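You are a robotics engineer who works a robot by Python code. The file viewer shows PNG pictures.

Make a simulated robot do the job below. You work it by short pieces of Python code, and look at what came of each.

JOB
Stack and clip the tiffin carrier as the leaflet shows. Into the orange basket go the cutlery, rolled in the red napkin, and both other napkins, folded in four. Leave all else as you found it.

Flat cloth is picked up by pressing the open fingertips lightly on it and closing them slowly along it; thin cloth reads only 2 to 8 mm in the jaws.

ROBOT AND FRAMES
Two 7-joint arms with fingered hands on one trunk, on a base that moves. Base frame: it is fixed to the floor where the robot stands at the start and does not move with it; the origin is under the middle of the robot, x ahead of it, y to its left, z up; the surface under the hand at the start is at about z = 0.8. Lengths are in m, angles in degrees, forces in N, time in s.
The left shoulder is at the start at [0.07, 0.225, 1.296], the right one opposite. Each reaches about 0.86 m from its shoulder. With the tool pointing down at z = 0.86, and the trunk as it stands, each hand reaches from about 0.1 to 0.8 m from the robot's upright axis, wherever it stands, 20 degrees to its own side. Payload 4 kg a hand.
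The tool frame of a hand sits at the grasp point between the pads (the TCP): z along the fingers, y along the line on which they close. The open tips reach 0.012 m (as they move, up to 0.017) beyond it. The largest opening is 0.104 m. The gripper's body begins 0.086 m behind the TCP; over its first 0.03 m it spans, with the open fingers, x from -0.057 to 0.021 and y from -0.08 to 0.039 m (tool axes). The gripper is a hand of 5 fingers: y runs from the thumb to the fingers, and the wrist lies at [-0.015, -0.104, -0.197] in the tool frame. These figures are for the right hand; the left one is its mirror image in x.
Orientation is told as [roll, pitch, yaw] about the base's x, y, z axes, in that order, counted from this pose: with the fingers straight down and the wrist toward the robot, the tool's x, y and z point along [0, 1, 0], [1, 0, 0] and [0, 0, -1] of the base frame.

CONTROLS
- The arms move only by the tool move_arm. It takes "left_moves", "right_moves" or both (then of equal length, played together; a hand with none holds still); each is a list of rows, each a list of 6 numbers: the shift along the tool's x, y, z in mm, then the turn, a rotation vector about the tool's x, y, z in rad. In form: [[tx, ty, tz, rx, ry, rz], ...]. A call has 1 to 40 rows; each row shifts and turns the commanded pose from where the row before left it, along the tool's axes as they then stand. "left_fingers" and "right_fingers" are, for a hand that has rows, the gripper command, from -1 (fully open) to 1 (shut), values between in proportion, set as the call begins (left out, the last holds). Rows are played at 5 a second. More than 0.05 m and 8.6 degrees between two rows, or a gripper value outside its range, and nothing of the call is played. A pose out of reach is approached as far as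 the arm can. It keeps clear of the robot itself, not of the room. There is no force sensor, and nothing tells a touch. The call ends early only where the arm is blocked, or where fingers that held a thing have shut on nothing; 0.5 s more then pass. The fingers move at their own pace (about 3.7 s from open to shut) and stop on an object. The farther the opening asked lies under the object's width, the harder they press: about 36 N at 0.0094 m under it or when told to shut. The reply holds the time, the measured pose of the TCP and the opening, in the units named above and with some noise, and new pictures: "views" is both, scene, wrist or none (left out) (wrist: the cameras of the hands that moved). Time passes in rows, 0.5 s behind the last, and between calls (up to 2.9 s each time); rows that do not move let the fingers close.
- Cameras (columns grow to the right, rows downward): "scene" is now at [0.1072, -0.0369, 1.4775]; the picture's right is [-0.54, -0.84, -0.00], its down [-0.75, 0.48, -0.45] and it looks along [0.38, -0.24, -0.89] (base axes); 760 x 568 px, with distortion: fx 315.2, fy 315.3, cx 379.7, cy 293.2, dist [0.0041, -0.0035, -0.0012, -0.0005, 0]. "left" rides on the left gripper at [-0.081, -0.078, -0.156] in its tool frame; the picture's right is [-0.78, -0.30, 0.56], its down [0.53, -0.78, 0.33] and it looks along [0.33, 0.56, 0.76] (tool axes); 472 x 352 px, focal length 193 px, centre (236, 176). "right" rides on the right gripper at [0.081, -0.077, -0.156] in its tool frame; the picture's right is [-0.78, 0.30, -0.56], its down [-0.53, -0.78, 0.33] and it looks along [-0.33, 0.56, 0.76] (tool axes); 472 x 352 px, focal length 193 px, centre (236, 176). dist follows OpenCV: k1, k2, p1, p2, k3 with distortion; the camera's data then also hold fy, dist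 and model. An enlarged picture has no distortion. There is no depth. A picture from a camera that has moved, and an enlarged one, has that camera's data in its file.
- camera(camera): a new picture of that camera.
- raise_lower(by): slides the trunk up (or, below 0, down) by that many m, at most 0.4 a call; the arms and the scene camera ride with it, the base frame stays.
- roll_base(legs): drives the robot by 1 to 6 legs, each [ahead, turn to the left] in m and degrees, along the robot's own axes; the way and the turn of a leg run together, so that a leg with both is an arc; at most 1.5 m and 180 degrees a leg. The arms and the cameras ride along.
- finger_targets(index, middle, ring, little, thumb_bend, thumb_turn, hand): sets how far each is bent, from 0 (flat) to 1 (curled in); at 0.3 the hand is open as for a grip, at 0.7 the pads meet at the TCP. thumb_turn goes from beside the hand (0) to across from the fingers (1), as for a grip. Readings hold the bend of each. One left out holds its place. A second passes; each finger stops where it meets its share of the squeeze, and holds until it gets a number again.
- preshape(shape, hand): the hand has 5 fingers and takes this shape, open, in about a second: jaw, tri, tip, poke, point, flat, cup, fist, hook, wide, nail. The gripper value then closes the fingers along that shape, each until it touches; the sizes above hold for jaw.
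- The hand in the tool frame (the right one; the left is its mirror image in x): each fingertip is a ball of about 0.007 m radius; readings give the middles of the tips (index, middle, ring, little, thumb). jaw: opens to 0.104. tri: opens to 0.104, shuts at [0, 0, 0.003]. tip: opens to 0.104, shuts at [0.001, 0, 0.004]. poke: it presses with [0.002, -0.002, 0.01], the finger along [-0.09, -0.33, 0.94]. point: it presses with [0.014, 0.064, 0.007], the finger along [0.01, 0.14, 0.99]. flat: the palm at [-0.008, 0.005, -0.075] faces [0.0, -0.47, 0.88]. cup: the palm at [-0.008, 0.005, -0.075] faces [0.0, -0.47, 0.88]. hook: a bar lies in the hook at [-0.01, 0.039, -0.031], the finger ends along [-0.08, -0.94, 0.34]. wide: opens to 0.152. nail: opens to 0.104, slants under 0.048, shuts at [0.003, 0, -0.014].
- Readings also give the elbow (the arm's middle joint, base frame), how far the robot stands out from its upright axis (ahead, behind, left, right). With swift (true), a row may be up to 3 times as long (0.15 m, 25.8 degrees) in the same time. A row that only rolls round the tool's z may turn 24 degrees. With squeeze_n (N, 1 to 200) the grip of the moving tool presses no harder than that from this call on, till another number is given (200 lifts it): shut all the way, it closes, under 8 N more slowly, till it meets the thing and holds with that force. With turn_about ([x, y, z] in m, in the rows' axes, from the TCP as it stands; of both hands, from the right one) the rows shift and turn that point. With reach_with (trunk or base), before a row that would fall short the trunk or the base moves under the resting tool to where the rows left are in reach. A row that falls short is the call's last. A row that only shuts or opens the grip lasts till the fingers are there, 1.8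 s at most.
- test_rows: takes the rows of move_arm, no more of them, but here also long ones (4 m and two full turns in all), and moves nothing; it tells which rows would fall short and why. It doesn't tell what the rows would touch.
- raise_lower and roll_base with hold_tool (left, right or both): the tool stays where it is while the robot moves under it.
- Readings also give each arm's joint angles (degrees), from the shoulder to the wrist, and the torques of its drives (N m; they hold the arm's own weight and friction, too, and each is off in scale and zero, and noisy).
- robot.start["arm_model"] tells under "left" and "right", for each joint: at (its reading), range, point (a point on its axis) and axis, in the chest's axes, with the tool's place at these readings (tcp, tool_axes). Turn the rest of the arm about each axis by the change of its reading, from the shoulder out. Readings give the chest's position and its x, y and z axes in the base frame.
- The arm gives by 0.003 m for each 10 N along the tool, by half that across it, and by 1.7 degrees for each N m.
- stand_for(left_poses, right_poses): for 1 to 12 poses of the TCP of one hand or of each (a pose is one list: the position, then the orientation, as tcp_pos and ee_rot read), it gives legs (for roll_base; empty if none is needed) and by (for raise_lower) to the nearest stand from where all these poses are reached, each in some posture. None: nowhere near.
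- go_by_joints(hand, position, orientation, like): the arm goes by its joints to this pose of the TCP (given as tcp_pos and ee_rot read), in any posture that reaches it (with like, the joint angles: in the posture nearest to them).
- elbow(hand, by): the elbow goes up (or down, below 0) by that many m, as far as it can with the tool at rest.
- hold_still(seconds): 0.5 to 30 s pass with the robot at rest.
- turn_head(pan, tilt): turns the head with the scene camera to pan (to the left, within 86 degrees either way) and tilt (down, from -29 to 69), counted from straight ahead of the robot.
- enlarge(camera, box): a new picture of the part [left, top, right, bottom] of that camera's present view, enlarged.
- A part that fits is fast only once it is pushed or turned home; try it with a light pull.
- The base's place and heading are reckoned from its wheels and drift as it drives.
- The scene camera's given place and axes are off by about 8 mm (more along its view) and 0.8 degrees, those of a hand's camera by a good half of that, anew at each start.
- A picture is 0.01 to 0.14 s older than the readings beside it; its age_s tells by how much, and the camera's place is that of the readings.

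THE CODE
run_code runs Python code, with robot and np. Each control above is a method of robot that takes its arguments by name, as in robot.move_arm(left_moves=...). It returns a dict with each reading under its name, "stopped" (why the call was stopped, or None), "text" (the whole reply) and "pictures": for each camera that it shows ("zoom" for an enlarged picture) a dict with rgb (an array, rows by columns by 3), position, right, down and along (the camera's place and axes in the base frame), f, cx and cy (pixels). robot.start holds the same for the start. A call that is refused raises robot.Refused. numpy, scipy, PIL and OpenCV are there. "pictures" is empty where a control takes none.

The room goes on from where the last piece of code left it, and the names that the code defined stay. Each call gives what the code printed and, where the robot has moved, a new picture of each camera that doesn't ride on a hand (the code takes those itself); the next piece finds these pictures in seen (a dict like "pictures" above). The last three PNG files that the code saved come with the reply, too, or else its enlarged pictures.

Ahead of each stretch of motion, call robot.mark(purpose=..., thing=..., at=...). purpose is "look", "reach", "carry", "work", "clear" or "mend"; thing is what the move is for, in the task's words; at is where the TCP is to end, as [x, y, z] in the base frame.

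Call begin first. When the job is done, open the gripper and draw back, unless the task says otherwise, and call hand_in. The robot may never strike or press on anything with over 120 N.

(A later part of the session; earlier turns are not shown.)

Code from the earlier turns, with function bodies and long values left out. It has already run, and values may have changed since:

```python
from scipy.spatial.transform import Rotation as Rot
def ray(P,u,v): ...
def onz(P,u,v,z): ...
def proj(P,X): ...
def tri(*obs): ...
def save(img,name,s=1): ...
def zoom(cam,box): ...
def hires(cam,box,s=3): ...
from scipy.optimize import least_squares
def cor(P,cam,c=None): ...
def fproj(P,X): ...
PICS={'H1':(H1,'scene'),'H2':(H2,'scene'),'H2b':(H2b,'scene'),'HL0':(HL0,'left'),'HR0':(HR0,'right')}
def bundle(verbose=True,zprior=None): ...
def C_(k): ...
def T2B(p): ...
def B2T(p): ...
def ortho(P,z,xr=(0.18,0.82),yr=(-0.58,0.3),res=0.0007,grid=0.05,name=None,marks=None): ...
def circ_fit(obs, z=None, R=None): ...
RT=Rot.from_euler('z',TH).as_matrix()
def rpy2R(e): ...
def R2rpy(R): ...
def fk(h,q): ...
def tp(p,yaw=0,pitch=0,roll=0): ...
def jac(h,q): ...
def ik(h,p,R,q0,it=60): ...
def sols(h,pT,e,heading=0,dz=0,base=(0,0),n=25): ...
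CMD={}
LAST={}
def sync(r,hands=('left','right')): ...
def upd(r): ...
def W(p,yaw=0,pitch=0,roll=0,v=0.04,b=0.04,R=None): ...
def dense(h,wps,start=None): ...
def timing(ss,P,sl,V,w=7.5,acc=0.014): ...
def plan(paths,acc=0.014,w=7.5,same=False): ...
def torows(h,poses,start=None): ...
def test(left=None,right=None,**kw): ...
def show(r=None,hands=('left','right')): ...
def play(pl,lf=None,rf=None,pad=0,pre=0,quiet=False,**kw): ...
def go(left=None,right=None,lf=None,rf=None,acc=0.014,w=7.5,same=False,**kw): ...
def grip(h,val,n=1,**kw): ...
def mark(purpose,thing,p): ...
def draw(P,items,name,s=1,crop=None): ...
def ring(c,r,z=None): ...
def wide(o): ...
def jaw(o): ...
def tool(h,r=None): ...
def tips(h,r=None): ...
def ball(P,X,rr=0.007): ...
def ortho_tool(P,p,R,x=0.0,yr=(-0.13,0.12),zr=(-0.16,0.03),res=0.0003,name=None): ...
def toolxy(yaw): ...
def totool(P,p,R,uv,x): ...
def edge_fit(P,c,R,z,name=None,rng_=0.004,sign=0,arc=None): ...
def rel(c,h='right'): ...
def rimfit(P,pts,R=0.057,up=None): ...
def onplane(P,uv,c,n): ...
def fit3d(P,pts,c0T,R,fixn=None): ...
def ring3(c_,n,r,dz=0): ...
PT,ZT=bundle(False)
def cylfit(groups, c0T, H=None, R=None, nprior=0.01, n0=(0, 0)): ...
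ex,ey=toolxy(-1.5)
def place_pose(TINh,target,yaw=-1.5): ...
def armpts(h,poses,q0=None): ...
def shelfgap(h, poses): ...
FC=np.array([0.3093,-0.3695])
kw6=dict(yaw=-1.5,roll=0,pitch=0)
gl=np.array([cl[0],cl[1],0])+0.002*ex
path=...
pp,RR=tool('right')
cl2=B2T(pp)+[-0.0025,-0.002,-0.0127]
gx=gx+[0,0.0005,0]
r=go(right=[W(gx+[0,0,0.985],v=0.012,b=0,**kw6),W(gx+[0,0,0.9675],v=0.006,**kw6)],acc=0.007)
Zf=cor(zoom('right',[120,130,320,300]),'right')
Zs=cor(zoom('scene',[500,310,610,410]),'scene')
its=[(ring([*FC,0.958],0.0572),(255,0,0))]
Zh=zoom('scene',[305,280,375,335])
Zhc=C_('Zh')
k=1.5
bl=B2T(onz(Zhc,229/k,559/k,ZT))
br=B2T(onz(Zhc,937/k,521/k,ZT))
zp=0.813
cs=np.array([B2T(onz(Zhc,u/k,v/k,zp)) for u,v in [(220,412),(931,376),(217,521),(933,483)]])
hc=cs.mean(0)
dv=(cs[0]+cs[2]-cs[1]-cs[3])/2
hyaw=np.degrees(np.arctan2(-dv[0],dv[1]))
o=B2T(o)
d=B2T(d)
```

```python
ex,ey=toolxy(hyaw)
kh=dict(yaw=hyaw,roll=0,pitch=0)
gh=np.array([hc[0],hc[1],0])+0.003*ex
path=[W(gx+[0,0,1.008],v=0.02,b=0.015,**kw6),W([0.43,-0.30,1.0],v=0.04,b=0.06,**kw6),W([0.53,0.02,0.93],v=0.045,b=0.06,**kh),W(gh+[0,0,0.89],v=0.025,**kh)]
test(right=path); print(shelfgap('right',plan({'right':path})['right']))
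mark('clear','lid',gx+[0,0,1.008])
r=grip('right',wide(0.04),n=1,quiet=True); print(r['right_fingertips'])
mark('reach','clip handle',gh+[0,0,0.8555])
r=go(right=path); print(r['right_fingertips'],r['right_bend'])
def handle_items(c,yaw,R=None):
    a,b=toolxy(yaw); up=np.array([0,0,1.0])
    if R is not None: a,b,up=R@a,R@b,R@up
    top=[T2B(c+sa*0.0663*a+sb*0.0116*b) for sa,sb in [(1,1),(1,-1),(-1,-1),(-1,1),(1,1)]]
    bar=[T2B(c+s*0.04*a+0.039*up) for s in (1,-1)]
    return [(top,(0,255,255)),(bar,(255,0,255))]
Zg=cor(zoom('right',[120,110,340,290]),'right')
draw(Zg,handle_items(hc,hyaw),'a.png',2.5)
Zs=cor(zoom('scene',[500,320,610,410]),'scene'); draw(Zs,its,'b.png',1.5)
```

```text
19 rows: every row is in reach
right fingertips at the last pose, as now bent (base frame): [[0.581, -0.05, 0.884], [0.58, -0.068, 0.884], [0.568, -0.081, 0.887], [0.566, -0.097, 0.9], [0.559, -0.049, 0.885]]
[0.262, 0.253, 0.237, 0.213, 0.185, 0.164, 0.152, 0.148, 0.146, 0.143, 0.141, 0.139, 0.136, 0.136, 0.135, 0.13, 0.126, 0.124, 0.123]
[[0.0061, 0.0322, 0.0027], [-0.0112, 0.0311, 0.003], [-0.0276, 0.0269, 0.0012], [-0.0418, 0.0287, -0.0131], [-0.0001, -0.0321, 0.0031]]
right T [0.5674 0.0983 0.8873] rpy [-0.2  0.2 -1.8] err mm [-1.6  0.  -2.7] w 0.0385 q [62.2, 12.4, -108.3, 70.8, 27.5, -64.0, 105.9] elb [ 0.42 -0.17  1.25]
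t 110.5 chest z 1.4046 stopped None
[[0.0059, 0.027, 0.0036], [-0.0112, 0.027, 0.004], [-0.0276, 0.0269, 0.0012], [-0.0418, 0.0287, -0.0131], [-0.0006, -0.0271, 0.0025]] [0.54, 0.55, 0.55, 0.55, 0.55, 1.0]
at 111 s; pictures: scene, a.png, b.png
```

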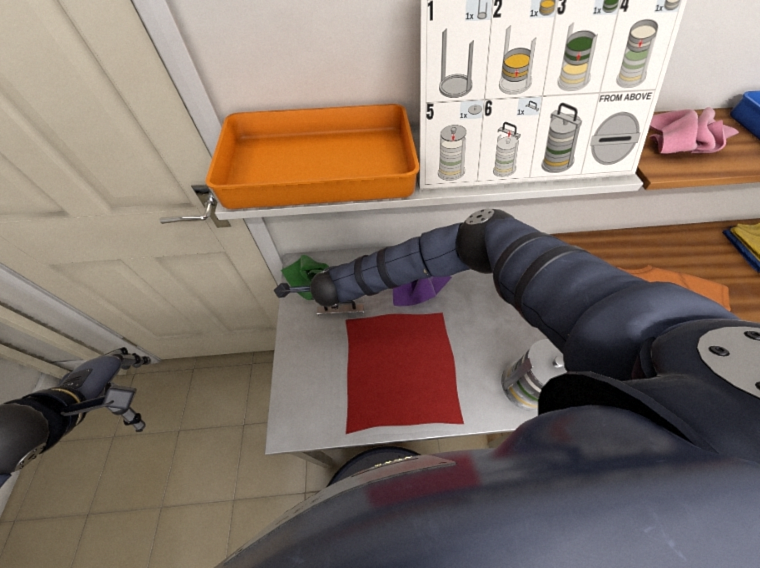

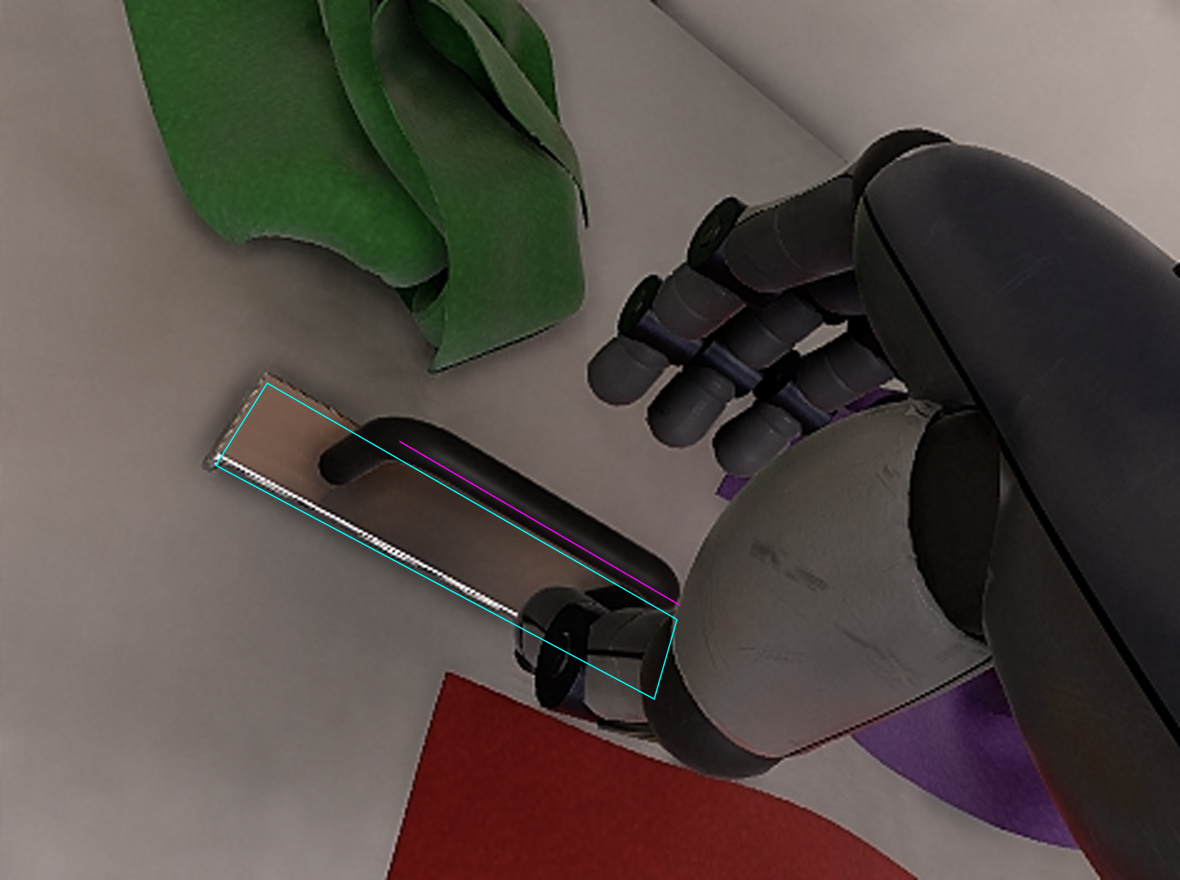

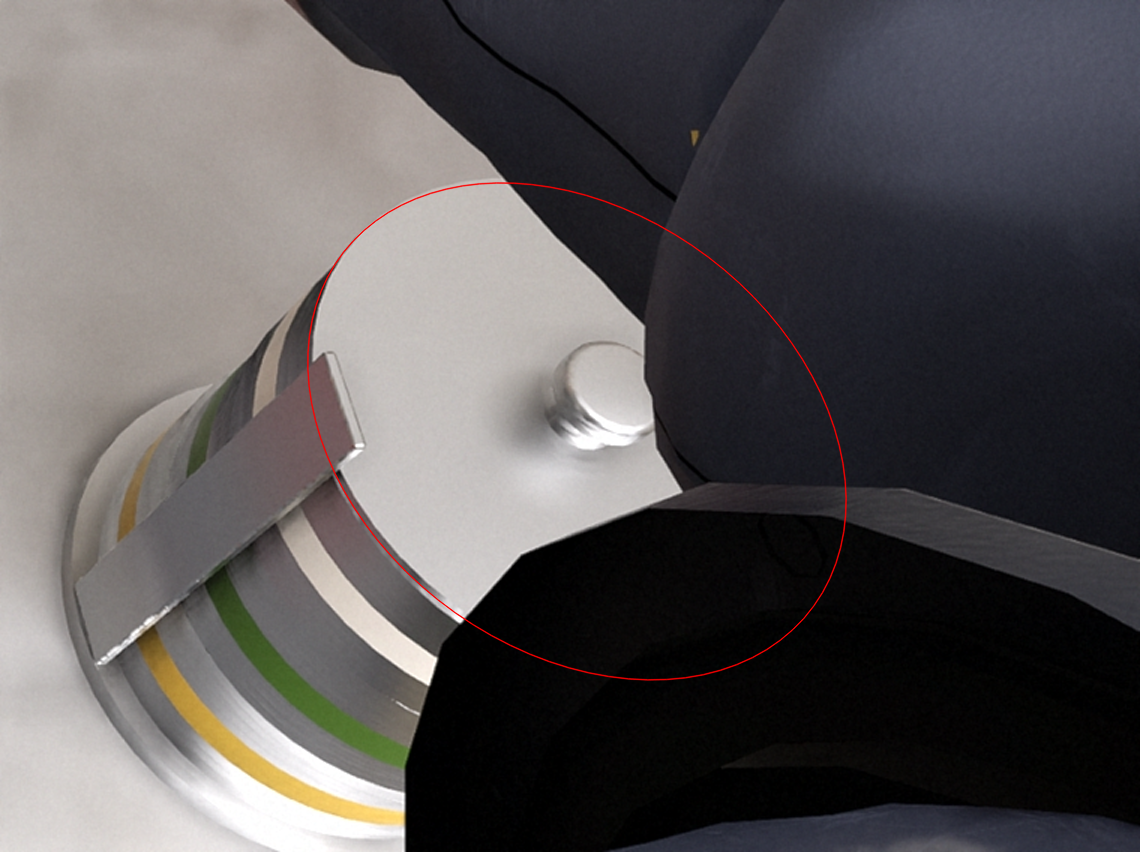

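```python
Zg=cor(zoom('right',[120,110,340,290]),'right'); draw(Zg,handle_items(hc,hyaw),'a.png',2.5)
a=tri((Zg,268/2.5,374/2.5),(Zhc,220/1.5,412/1.5))[0]@RT; b=tri((Zg,218/2.5,455/2.5),(Zhc,217/1.5,521/1.5))[0]@RT; print(a,b)
def plane_of(P,uv1,uv2):
    o,d1=ray(P,*uv1); _,d2=ray(P,*uv2); n=np.cross(d1,d2); n/=np.linalg.norm(n); return B2T(n),n@o
n1,d1=plane_of(Zg,(440/2.5,439/2.5),(660/2.5,570/2.5)); n2,d2=plane_of(Zhc,(390/1.5,348/1.5),(720/1.5,331/1.5))
print(np.linalg.solve(np.array([n1,n2,[0,1,0]]),[d1,d2,0.095]))
```

```text
[0.5853 0.1617 0.8097] [0.5627 0.1622 0.808 ]
[0.5865 0.095  0.823 ]
at 111 s; pictures: a.png
```

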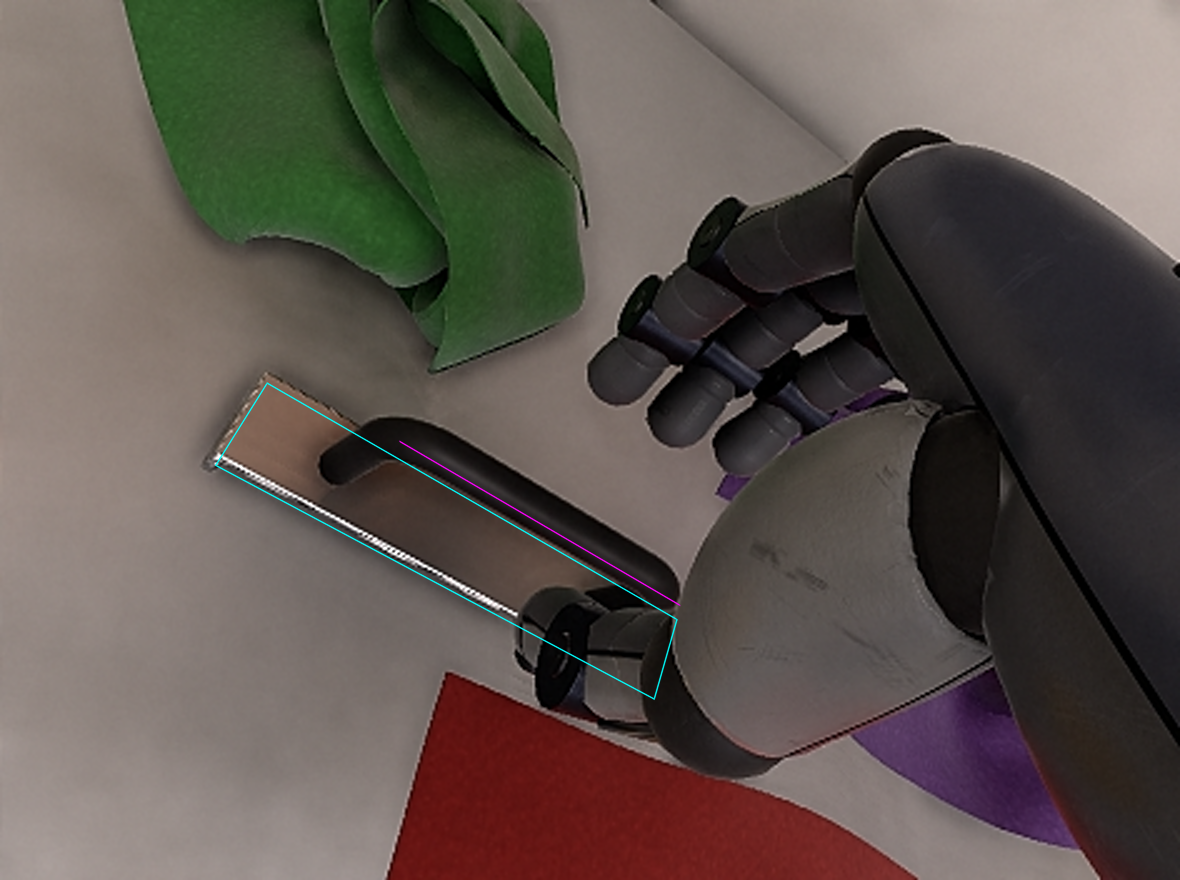

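```python
a=B2T(onz(Zg,268/2.5,374/2.5,0.813)); b=B2T(onz(Zg,218/2.5,455/2.5,0.813)); b2=B2T(onz(Zg,515/2.5,612/2.5,0.813)); print(a,b,b2)
xm=(a[0]+b[0])/2-0.0663*np.sin(np.radians(1.9)); ym=(a[1]+b[1])/2-0.0663
print(xm,ym,'bar z',(d1-n1[0]*xm-n1[1]*ym)/n1[2], 'yaw',np.degrees(np.arctan2(-(b-b2)[0],(b-b2)[1])))
```

```text
[0.5847 0.1617 0.813 ] [0.5617 0.1623 0.813 ] [0.5595 0.0778 0.813 ]
0.5709875530215076 0.09565586915717642 bar z 0.8589025490150562 yaw -1.5042346161475784
at 111 s; pictures: none, as the robot has not moved
```

```python
Zl=cor(zoom('left',[392,10,472,100]),'left')
it=[]
for z,col in ((0.848,(255,0,0)),(0.853,(0,255,0)),(0.858,(0,128,255))):
    it.append(([T2B([0.5705+0.033*s,0.0955+s,z]) for s in (0.04,-0.04)],col))
draw(Zl,handle_items(np.array([0.5705,0.0955,0.813]),-1.8)[:1]+it,'a.png',2.5)
draw(C_('HL0'),handle_items(np.array([0.5705,0.0955,0.813]),-1.8)[:1]+it,'b.png',5,(290,370,490,500))
```

```text
at 111 s; pictures: a.png, b.png
```

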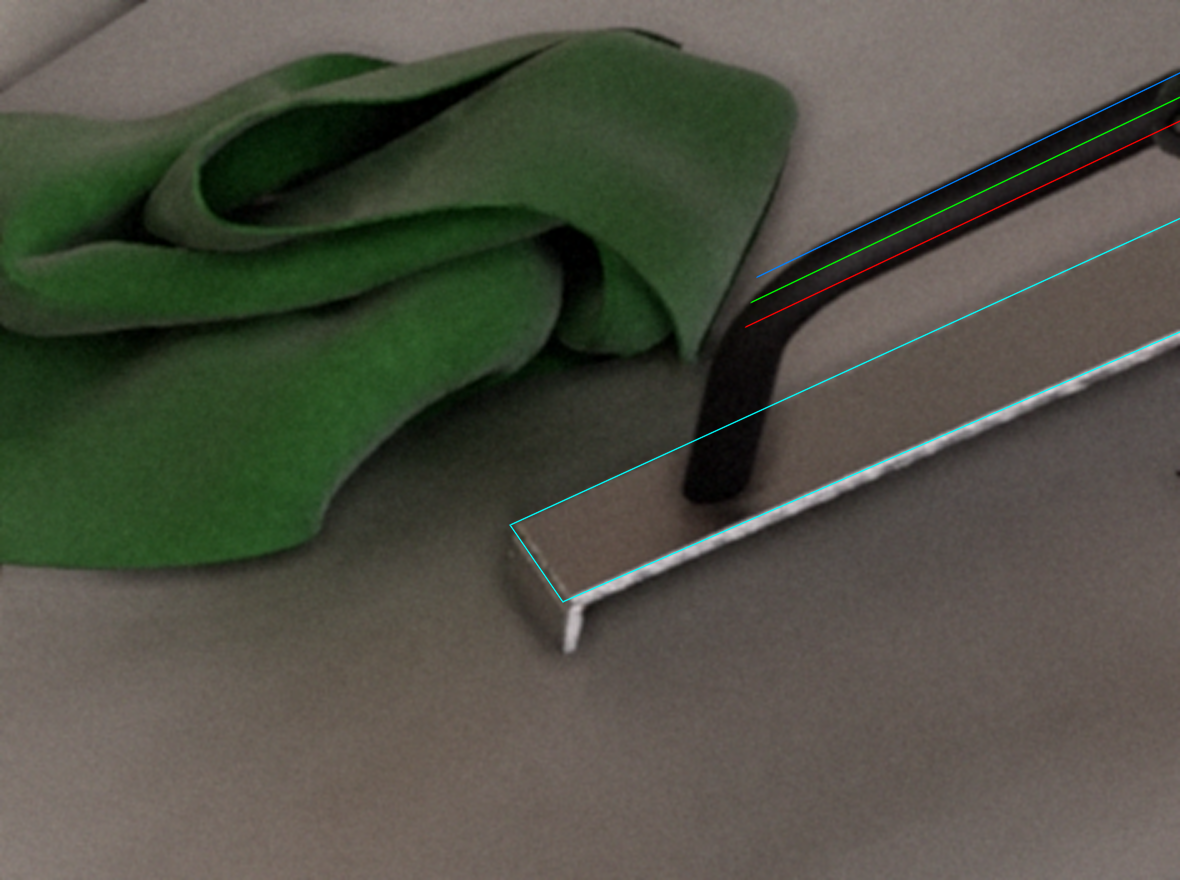

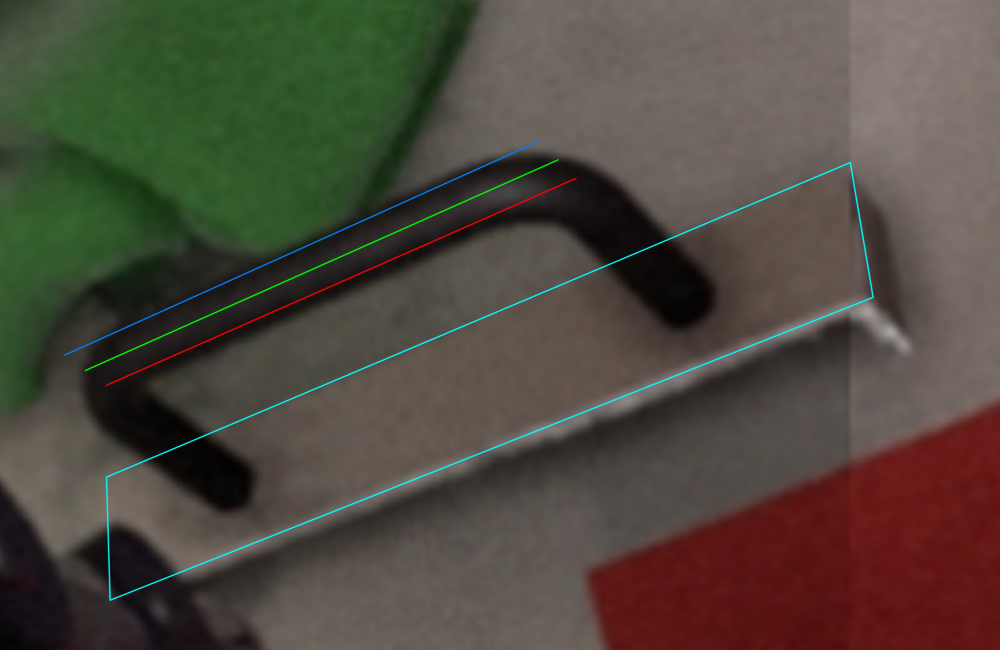

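```python
gh=np.array([0.5705,0.0955,0])+0.003*ex
r=go(right=[W(gh+[0.001,0,0.8565],v=0.018,**kh)])
dz=0.855-B2T(r['right_tcp_pos'])[2]; print(dz)
```

```text
right T [0.5699 0.099  0.8537] rpy [-0.2  0.2 -1.8] err mm [-1.7  0.5 -2.8] w 0.0385 q [58.4, 9.6, -108.3, 62.9, 25.5, -59.6, 105.6] elb [ 0.4  -0.16  1.23]
t 111.5 chest z 1.4045 stopped None
0.0012999999999999678
at 112 s; pictures: scene
```

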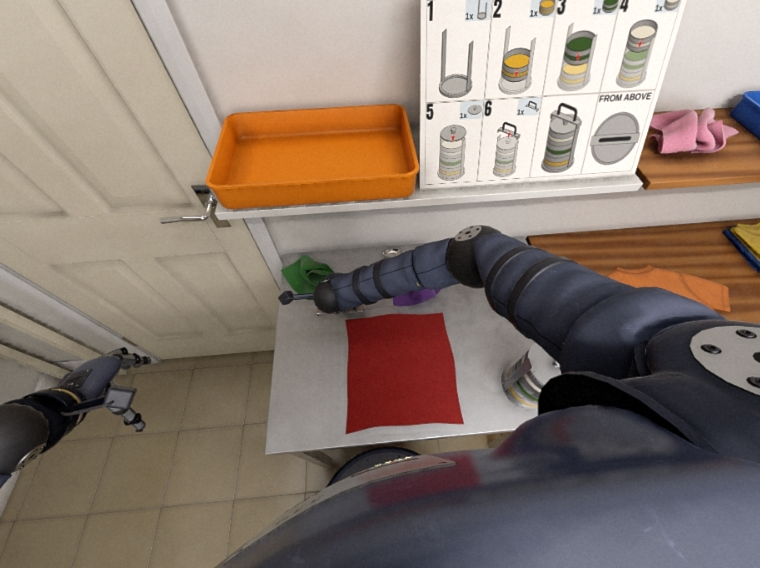

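```python
def fixcmd(h,wT=(0,0,0)):
    CMD[h]=(np.array(LAST[h+'_tcp_pos']),Rot.from_rotvec(T2B(wT)).as_matrix()@CMD[h][1])
fixcmd('right',(-0.0045,0,0.003))
r=go(right=[W(gh+[0,0,0.855],v=0.01,**kh)],rf=1.0,squeeze_n=40,pad=5)
print(r['right_fingertips'],r['right_bend'])
Za=cor(zoom('right',[120,110,340,290]),'right'); draw(Za,handle_items(np.array([0.5705,0.0955,0.813]),-1.8),'a.png',2.5)
Zl=cor(zoom('left',[392,10,472,100]),'left'); save(Zl['rgb'],'b.png',2)
```

```text
right T [0.571  0.098  0.8553] rpy [-0.2  0.2 -1.8] err mm [ 0.4 -0.5  0.3] w 0.0053 q [58.6, 9.8, -108.2, 63.2, 25.6, -59.7, 105.5] elb [ 0.4  -0.16  1.23]
t 113.2 chest z 1.4045 stopped None
[[0.0028, 0.008, 0.0037], [-0.0112, 0.0066, 0.0027], [-0.027, 0.0042, -0.0001], [-0.0436, 0.0038, -0.0117], [0.0014, -0.0092, 0.0019]] [0.69, 0.7, 0.71, 0.71, 0.66, 1.0]
at 113 s; pictures: scene, a.png, b.png
```

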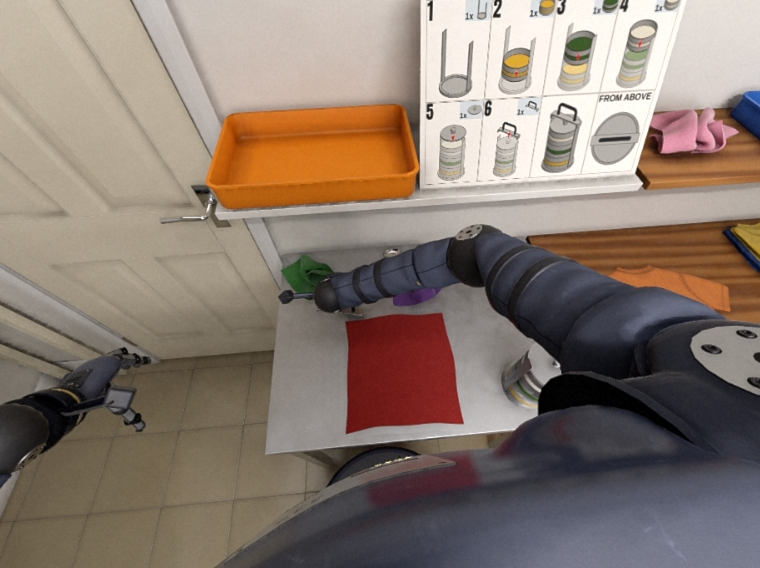

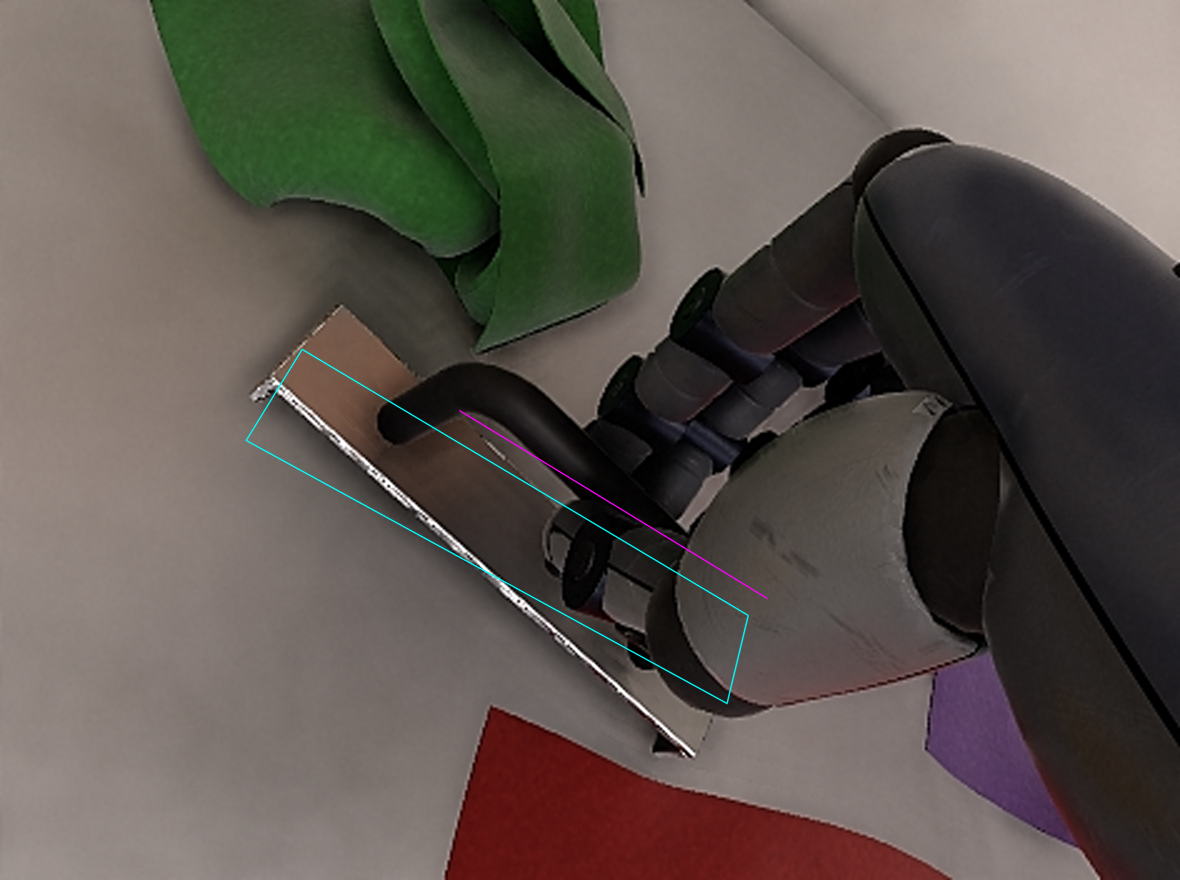

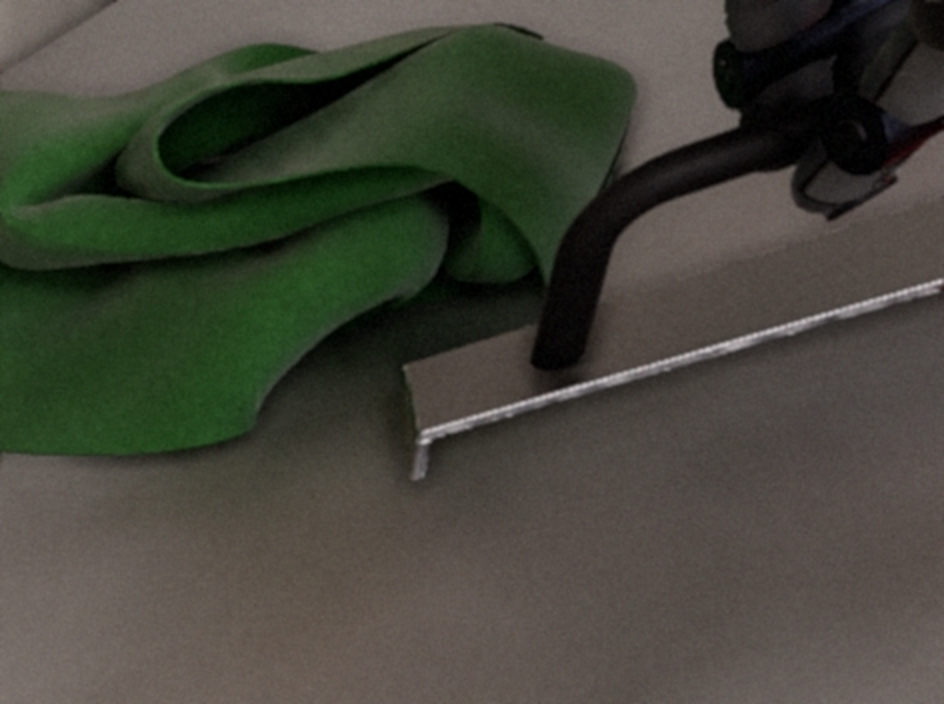

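```python
HM={'FL':[0.0116,0.0663,0],'FR':[0.0116,-0.0663,0],'NL':[-0.0116,0.0663,0],'NR':[-0.0116,-0.0663,0],'footNL':[-0.0116,0.065,-0.014],'footNR':[-0.0116,-0.065,-0.014],'footFL':[0.0116,0.065,-0.014],'postL':[0,0.040,0],'postR':[0,-0.040,0]}
def hfit(obs,c0,yaw0,lines=(),prior=0.2):
    def un(x): return x[:3],Rot.from_rotvec(x[3:]).as_matrix()@Rot.from_euler('z',yaw0,degrees=True).as_matrix()
    def res(x):
        c_,R_=un(x); out=[]
        for P,k,d in obs:
            for n,uv in d.items():
                X=T2B(c_+R_@HM[n]); out+=list((fproj(P,X)-np.array(uv)/k)*np.linalg.norm(X-P['position'])/P['f']/0.0004)
        for P,k,uv1,uv2,A,B in lines:
            n_,d_=plane_of(P,np.array(uv1)/k,np.array(uv2)/k)
            out+=[(n_@(c_+R_@np.array(Q))-d_)/0.0005 for Q in (A,B)]
        return np.r_[out,x[3:5]/prior]
    s=least_squares(res,np.r_[c0,0,0,0],loss='soft_l1',x_scale=0.01); c_,R_=un(s.x)
    print('centre',c_,'rpy',Rot.from_matrix(R_).as_euler('xyz',degrees=True),'res mm',np.abs(s.fun).mean()*0.4); return c_,R_
hc2,hR=hfit([(Za,2.5,{'FL':(342,305),'NL':(273,379),'NR':(696,753),'footNL':(254,398)}),(Zl,2,{'FL':(405,367),'NL':(420,433),'footNL':(418,479)})],[0.57,0.095,0.813],-13)
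pp,RR=tool('right'); HIN=(RR.T@(T2B(hc2)-pp),RR.T@RT@hR); print(HIN[0])
def hand_for(HIN,c,yaw):
    R_=Rot.from_euler('z',yaw,degrees=True).as_matrix()@HIN[1].T
    return np.array(c)-R_@HIN[0],R_
pT,Rh=hand_for(HIN,[0.3095,-0.3693,1.012],-1.2); print(pT,R2rpy(Rh))
path=[W(gh+[0,0,0.90],v=0.025,b=0.03,**kh),W([0.47,-0.15,1.0],v=0.04,b=0.1,yaw=5),W([0.40,-0.34,1.06],v=0.04,b=0.06,R=Rh),W(pT,v=0.03,R=Rh)]
test(right=path,acc=0.01); print(shelfgap('right',plan({'right':path},acc=0.01)['right']))
```

```text
centre [0.5688 0.0969 0.816 ] rpy [  3.2293   2.2764 -12.7579] res mm 0.2184485185567816
[-0.001  -0.002   0.0393]
[ 0.3099 -0.3655  1.0512] [-3.8041 -1.4178  9.8604]
20 rows: every row is in reach
right fingertips at the last pose, as now bent (base frame): [[0.212, -0.431, 1.048], [0.208, -0.447, 1.05], [0.203, -0.462, 1.055], [0.203, -0.477, 1.067], [0.194, -0.431, 1.05]]
[0.135, 0.129, 0.123, 0.124, 0.127, 0.127, 0.126, 0.126, 0.126, 0.125, 0.126, 0.127, 0.13, 0.136, 0.148, 0.167, 0.194, 0.218, 0.232, 0.237]
at 113 s; pictures: scene
```

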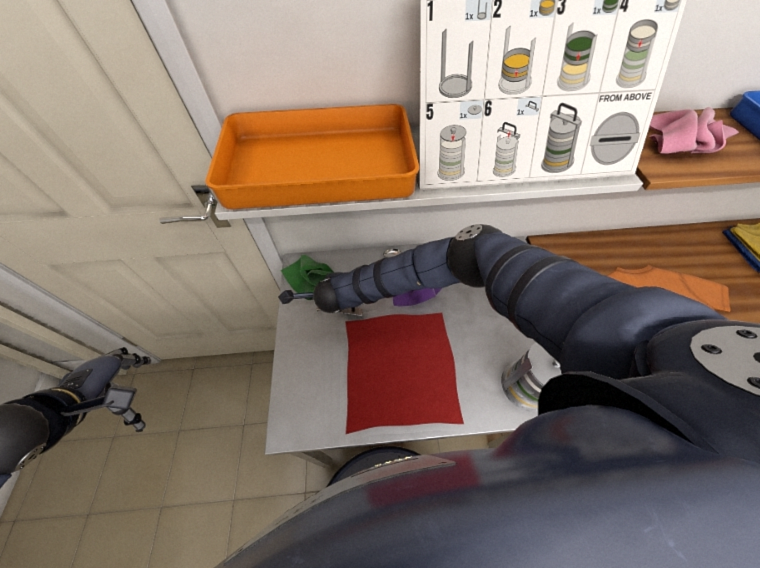

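```python
pT,Rh=hand_for(HIN,[0.3095,-0.3693,1.014],-1.2)
path=[W(gh+[0,0,0.90],v=0.025,b=0.03,**kh),W([0.47,-0.15,1.0],v=0.04,b=0.1,yaw=5),W([0.40,-0.34,1.062],v=0.04,b=0.06,R=Rh),W(pT,v=0.03,R=Rh)]
mark('carry','clip handle',pT-[0,0,0.029])
r=go(right=path,acc=0.01); print(r['right_fingertips'])
pp,RR=tool('right'); c_=B2T(pp+RR@HIN[0]); R_=RT.T@RR@HIN[1]
Zf=cor(zoom('right',[130,130,310,300]),'right'); Zs=cor(zoom('scene',[510,315,620,405]),'scene')
its=handle_items(c_,0,R_)
draw(Zf,its,'a.png',2.5); draw(Zs,its,'b.png',1.5)
```

```text
right T [ 0.3105 -0.3668  1.0539] rpy [-3.5 -1.2  9.8] err mm [ 0.6 -1.2  0.7] w 0.0 q [70.6, 130.7, -126.4, 140.1, 2.3, -22.4, 67.1] elb [ 0.01 -0.5   1.46]
t 117.8 chest z 1.4053 stopped None
[[0.007, 0.0028, 0.004], [-0.008, -0.0035, 0.0013], [-0.0268, -0.0013, -0.0007], [-0.042, 0.0045, -0.0131], [0.0022, -0.0053, 0.0013]]
at 118 s; pictures: scene, a.png, b.png
```

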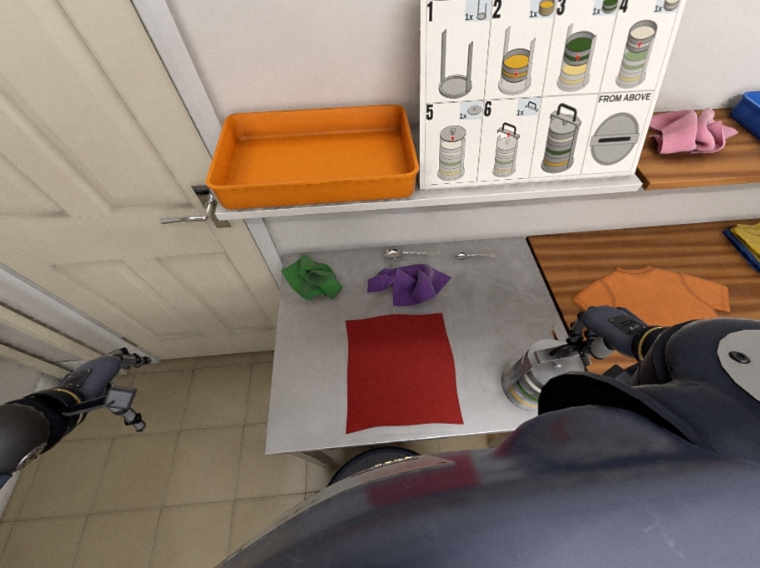

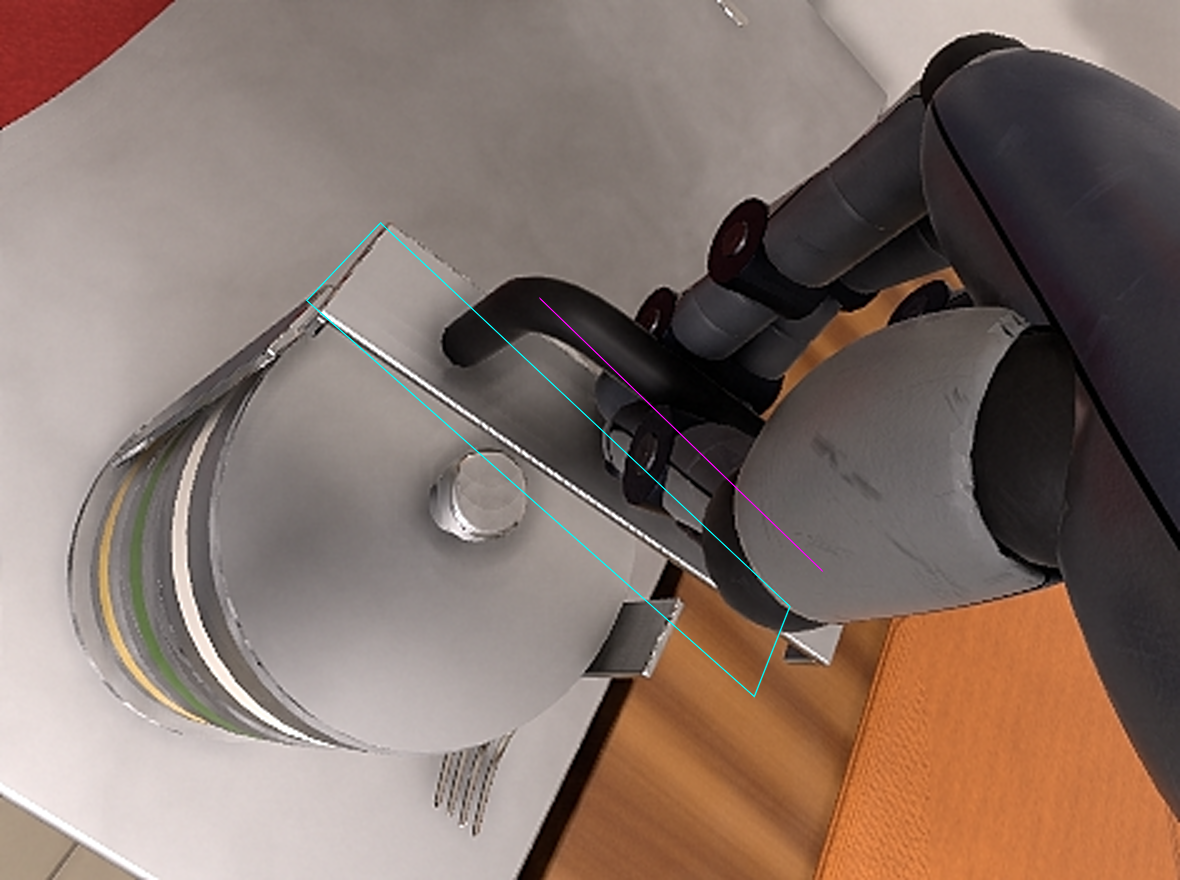

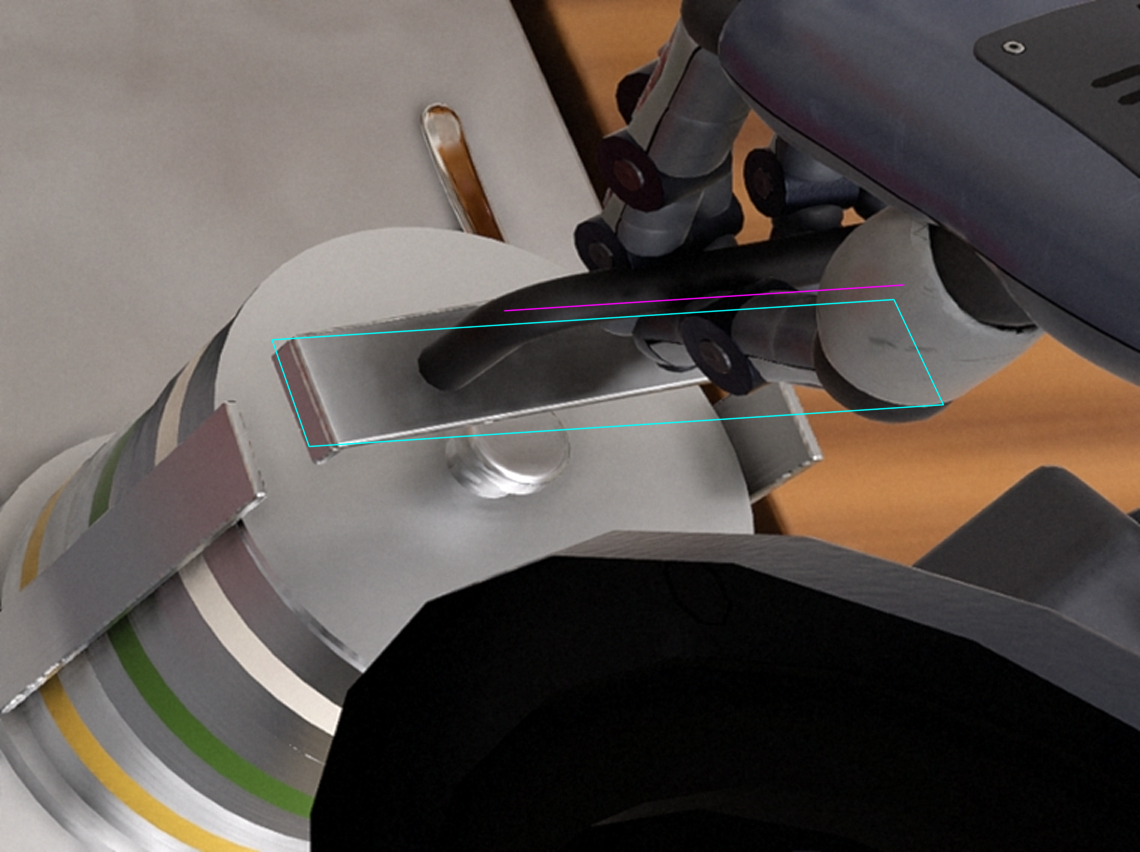

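```python
hc2,hR=hfit([(Zf,2.5,{'FL':(388,225),'NL':(322,314),'NR':(831,661),'postL':(462,343)}),(Zs,1.5,{'FL':(296,337),'NL':(335,446),'footNL':(320,461),'footFL':(273,356),'postL':(442,366)})],[0.315,-0.37,1.02],4,lines=[(Zs,1.5,(400,435),(700,380),HM['NL'],HM['NR'])])
HIN=(RR.T@(T2B(hc2)-pp),RR.T@RT@hR); print(HIN[0])
U={}
U['Lf']=B2T(onz(Zs,232/1.5,403/1.5,0.982));U['Ln']=B2T(onz(Zs,262/1.5,496/1.5,0.982));U['Rn']=B2T(onz(Zs,820/1.5,457/1.5,0.982))
U['Rf_h']=B2T(onz(Zf,679/2.5,600/2.5,0.982));U['Rn_h']=B2T(onz(Zf,648/2.5,676/2.5,0.982));U['Ln_h']=B2T(onz(Zf,270/2.5,352/2.5,0.982))
print(U)
print('Rn',tri((Zs,820/1.5,457/1.5),(Zf,648/2.5,676/2.5))[0]@RT)
print('knob',B2T(onz(Zf,490/2.5,492/2.5,0.975)),B2T(onz(Zs,522/1.5,442/1.5,0.975)))
its=handle_items(hc2,0,hR)
draw(Zf,its,'a.png',2.5); draw(Zs,its,'b.png',1.5)
pT,Rh=hand_for(HIN,[0.3095,-0.3693,1.012],-1.2); print(pT,R2rpy(Rh))
```

```text
centre [ 0.3139 -0.3724  1.0264] rpy [-5.8159 -4.108   4.2228] res mm 0.29656133643072113
[-0.0044  0.0018  0.0279]
{'Lf': array([ 0.321 , -0.3084,  0.982 ]), 'Ln': array([ 0.3002, -0.3077,  0.982 ]), 'Rn': array([ 0.2978, -0.4294,  0.982 ]), 'Rf_h': array([ 0.3176, -0.4285,  0.982 ]), 'Rn_h': array([ 0.297 , -0.4295,  0.982 ]), 'Ln_h': array([ 0.3   , -0.3082,  0.982 ])}
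Rn [ 0.2995 -0.4337  0.9756]
knob [ 0.3103 -0.3707  0.975 ] [ 0.309  -0.3716  0.975 ]
[ 0.3085 -0.3663  1.0401] [2.6924 2.3089 4.646 ]
at 118 s; pictures: a.png, b.png
```

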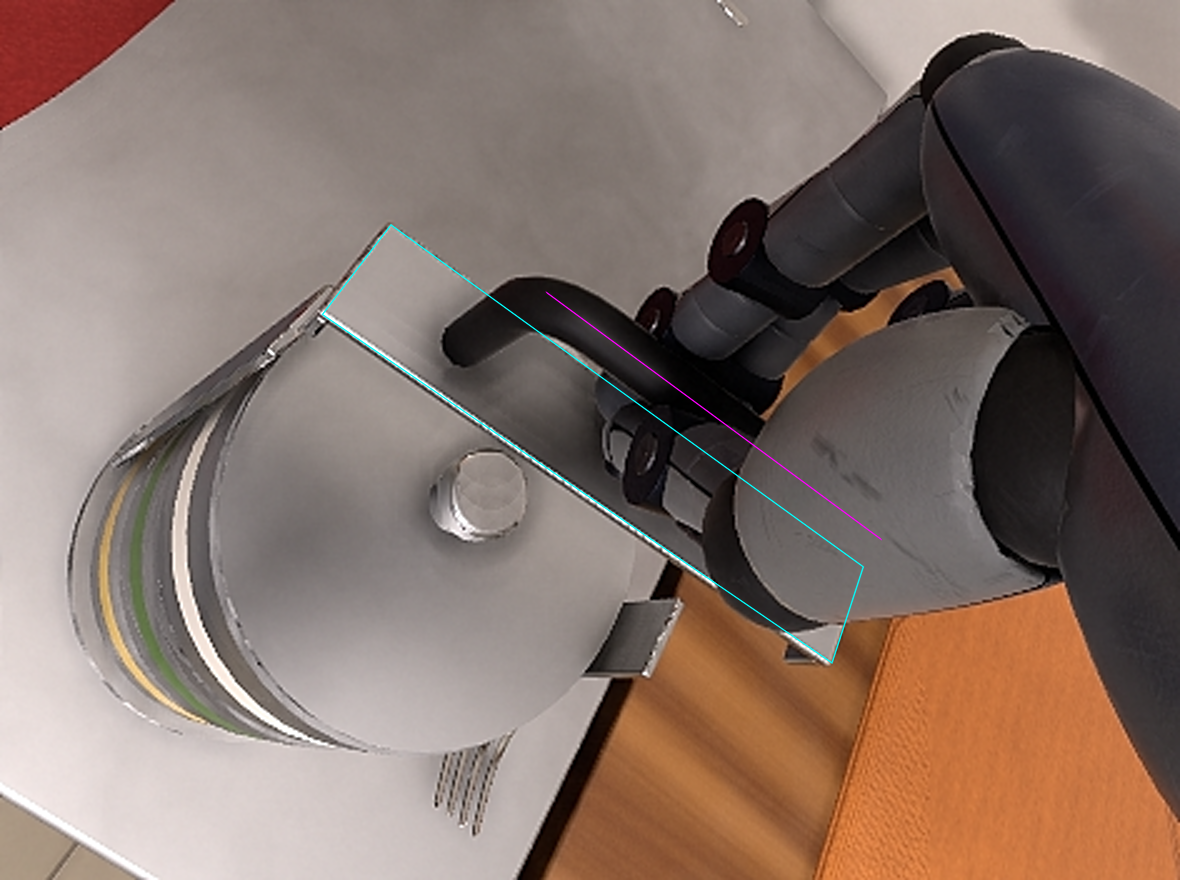

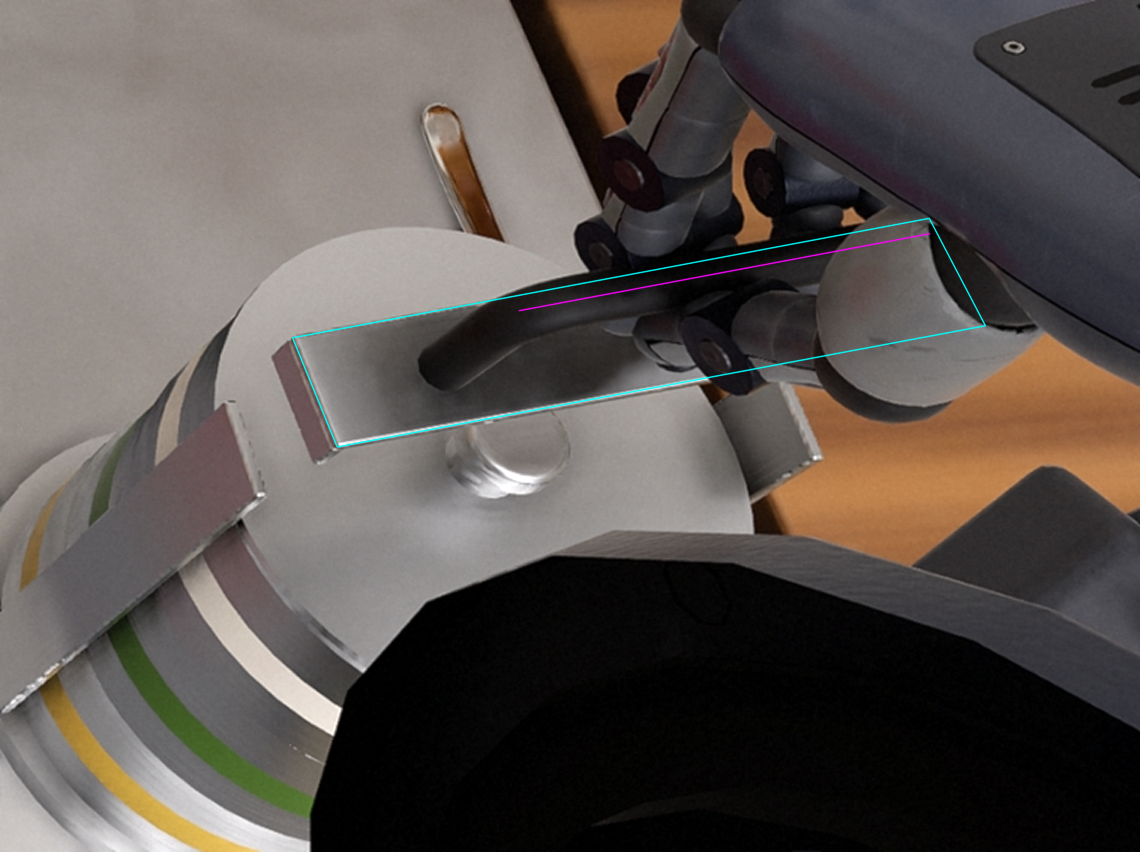

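```python
HC=np.array([0.309,-0.3693])
pT,Rh=hand_for(HIN,[*HC,1.003],-1.4)
r=go(right=[W(pT+[0,0,0.012],v=0.008,b=0.005,R=Rh),W(pT,v=0.007,R=Rh)],w=3); print(r['right_fingertips'])
pp,RR=tool('right'); c_=B2T(pp+RR@HIN[0]); R_=RT.T@RR@HIN[1]
Zf=cor(zoom('right',[140,140,320,290]),'right'); Zs=cor(zoom('scene',[515,325,615,400]),'scene')
its=handle_items(c_,0,R_)
draw(Zf,its,'a.png',2.5); draw(Zs,its,'b.png',1.5)
```

```text
right T [ 0.3088 -0.367   1.032 ] rpy [2.9 2.4 4.5] err mm [ 0.7 -0.7  0.9] w 0.0 q [70.7, 126.6, -127.5, 135.7, 8.2, -20.7, 71.4] elb [ 0.03 -0.51  1.46]
t 119.4 chest z 1.4053 stopped None
[[0.0056, 0.0031, 0.0037], [-0.008, -0.0035, 0.0013], [-0.0268, -0.0013, -0.0007], [-0.042, 0.0035, -0.0132], [0.0012, -0.0052, 0.0015]]
at 119 s; pictures: scene, a.png, b.png
```

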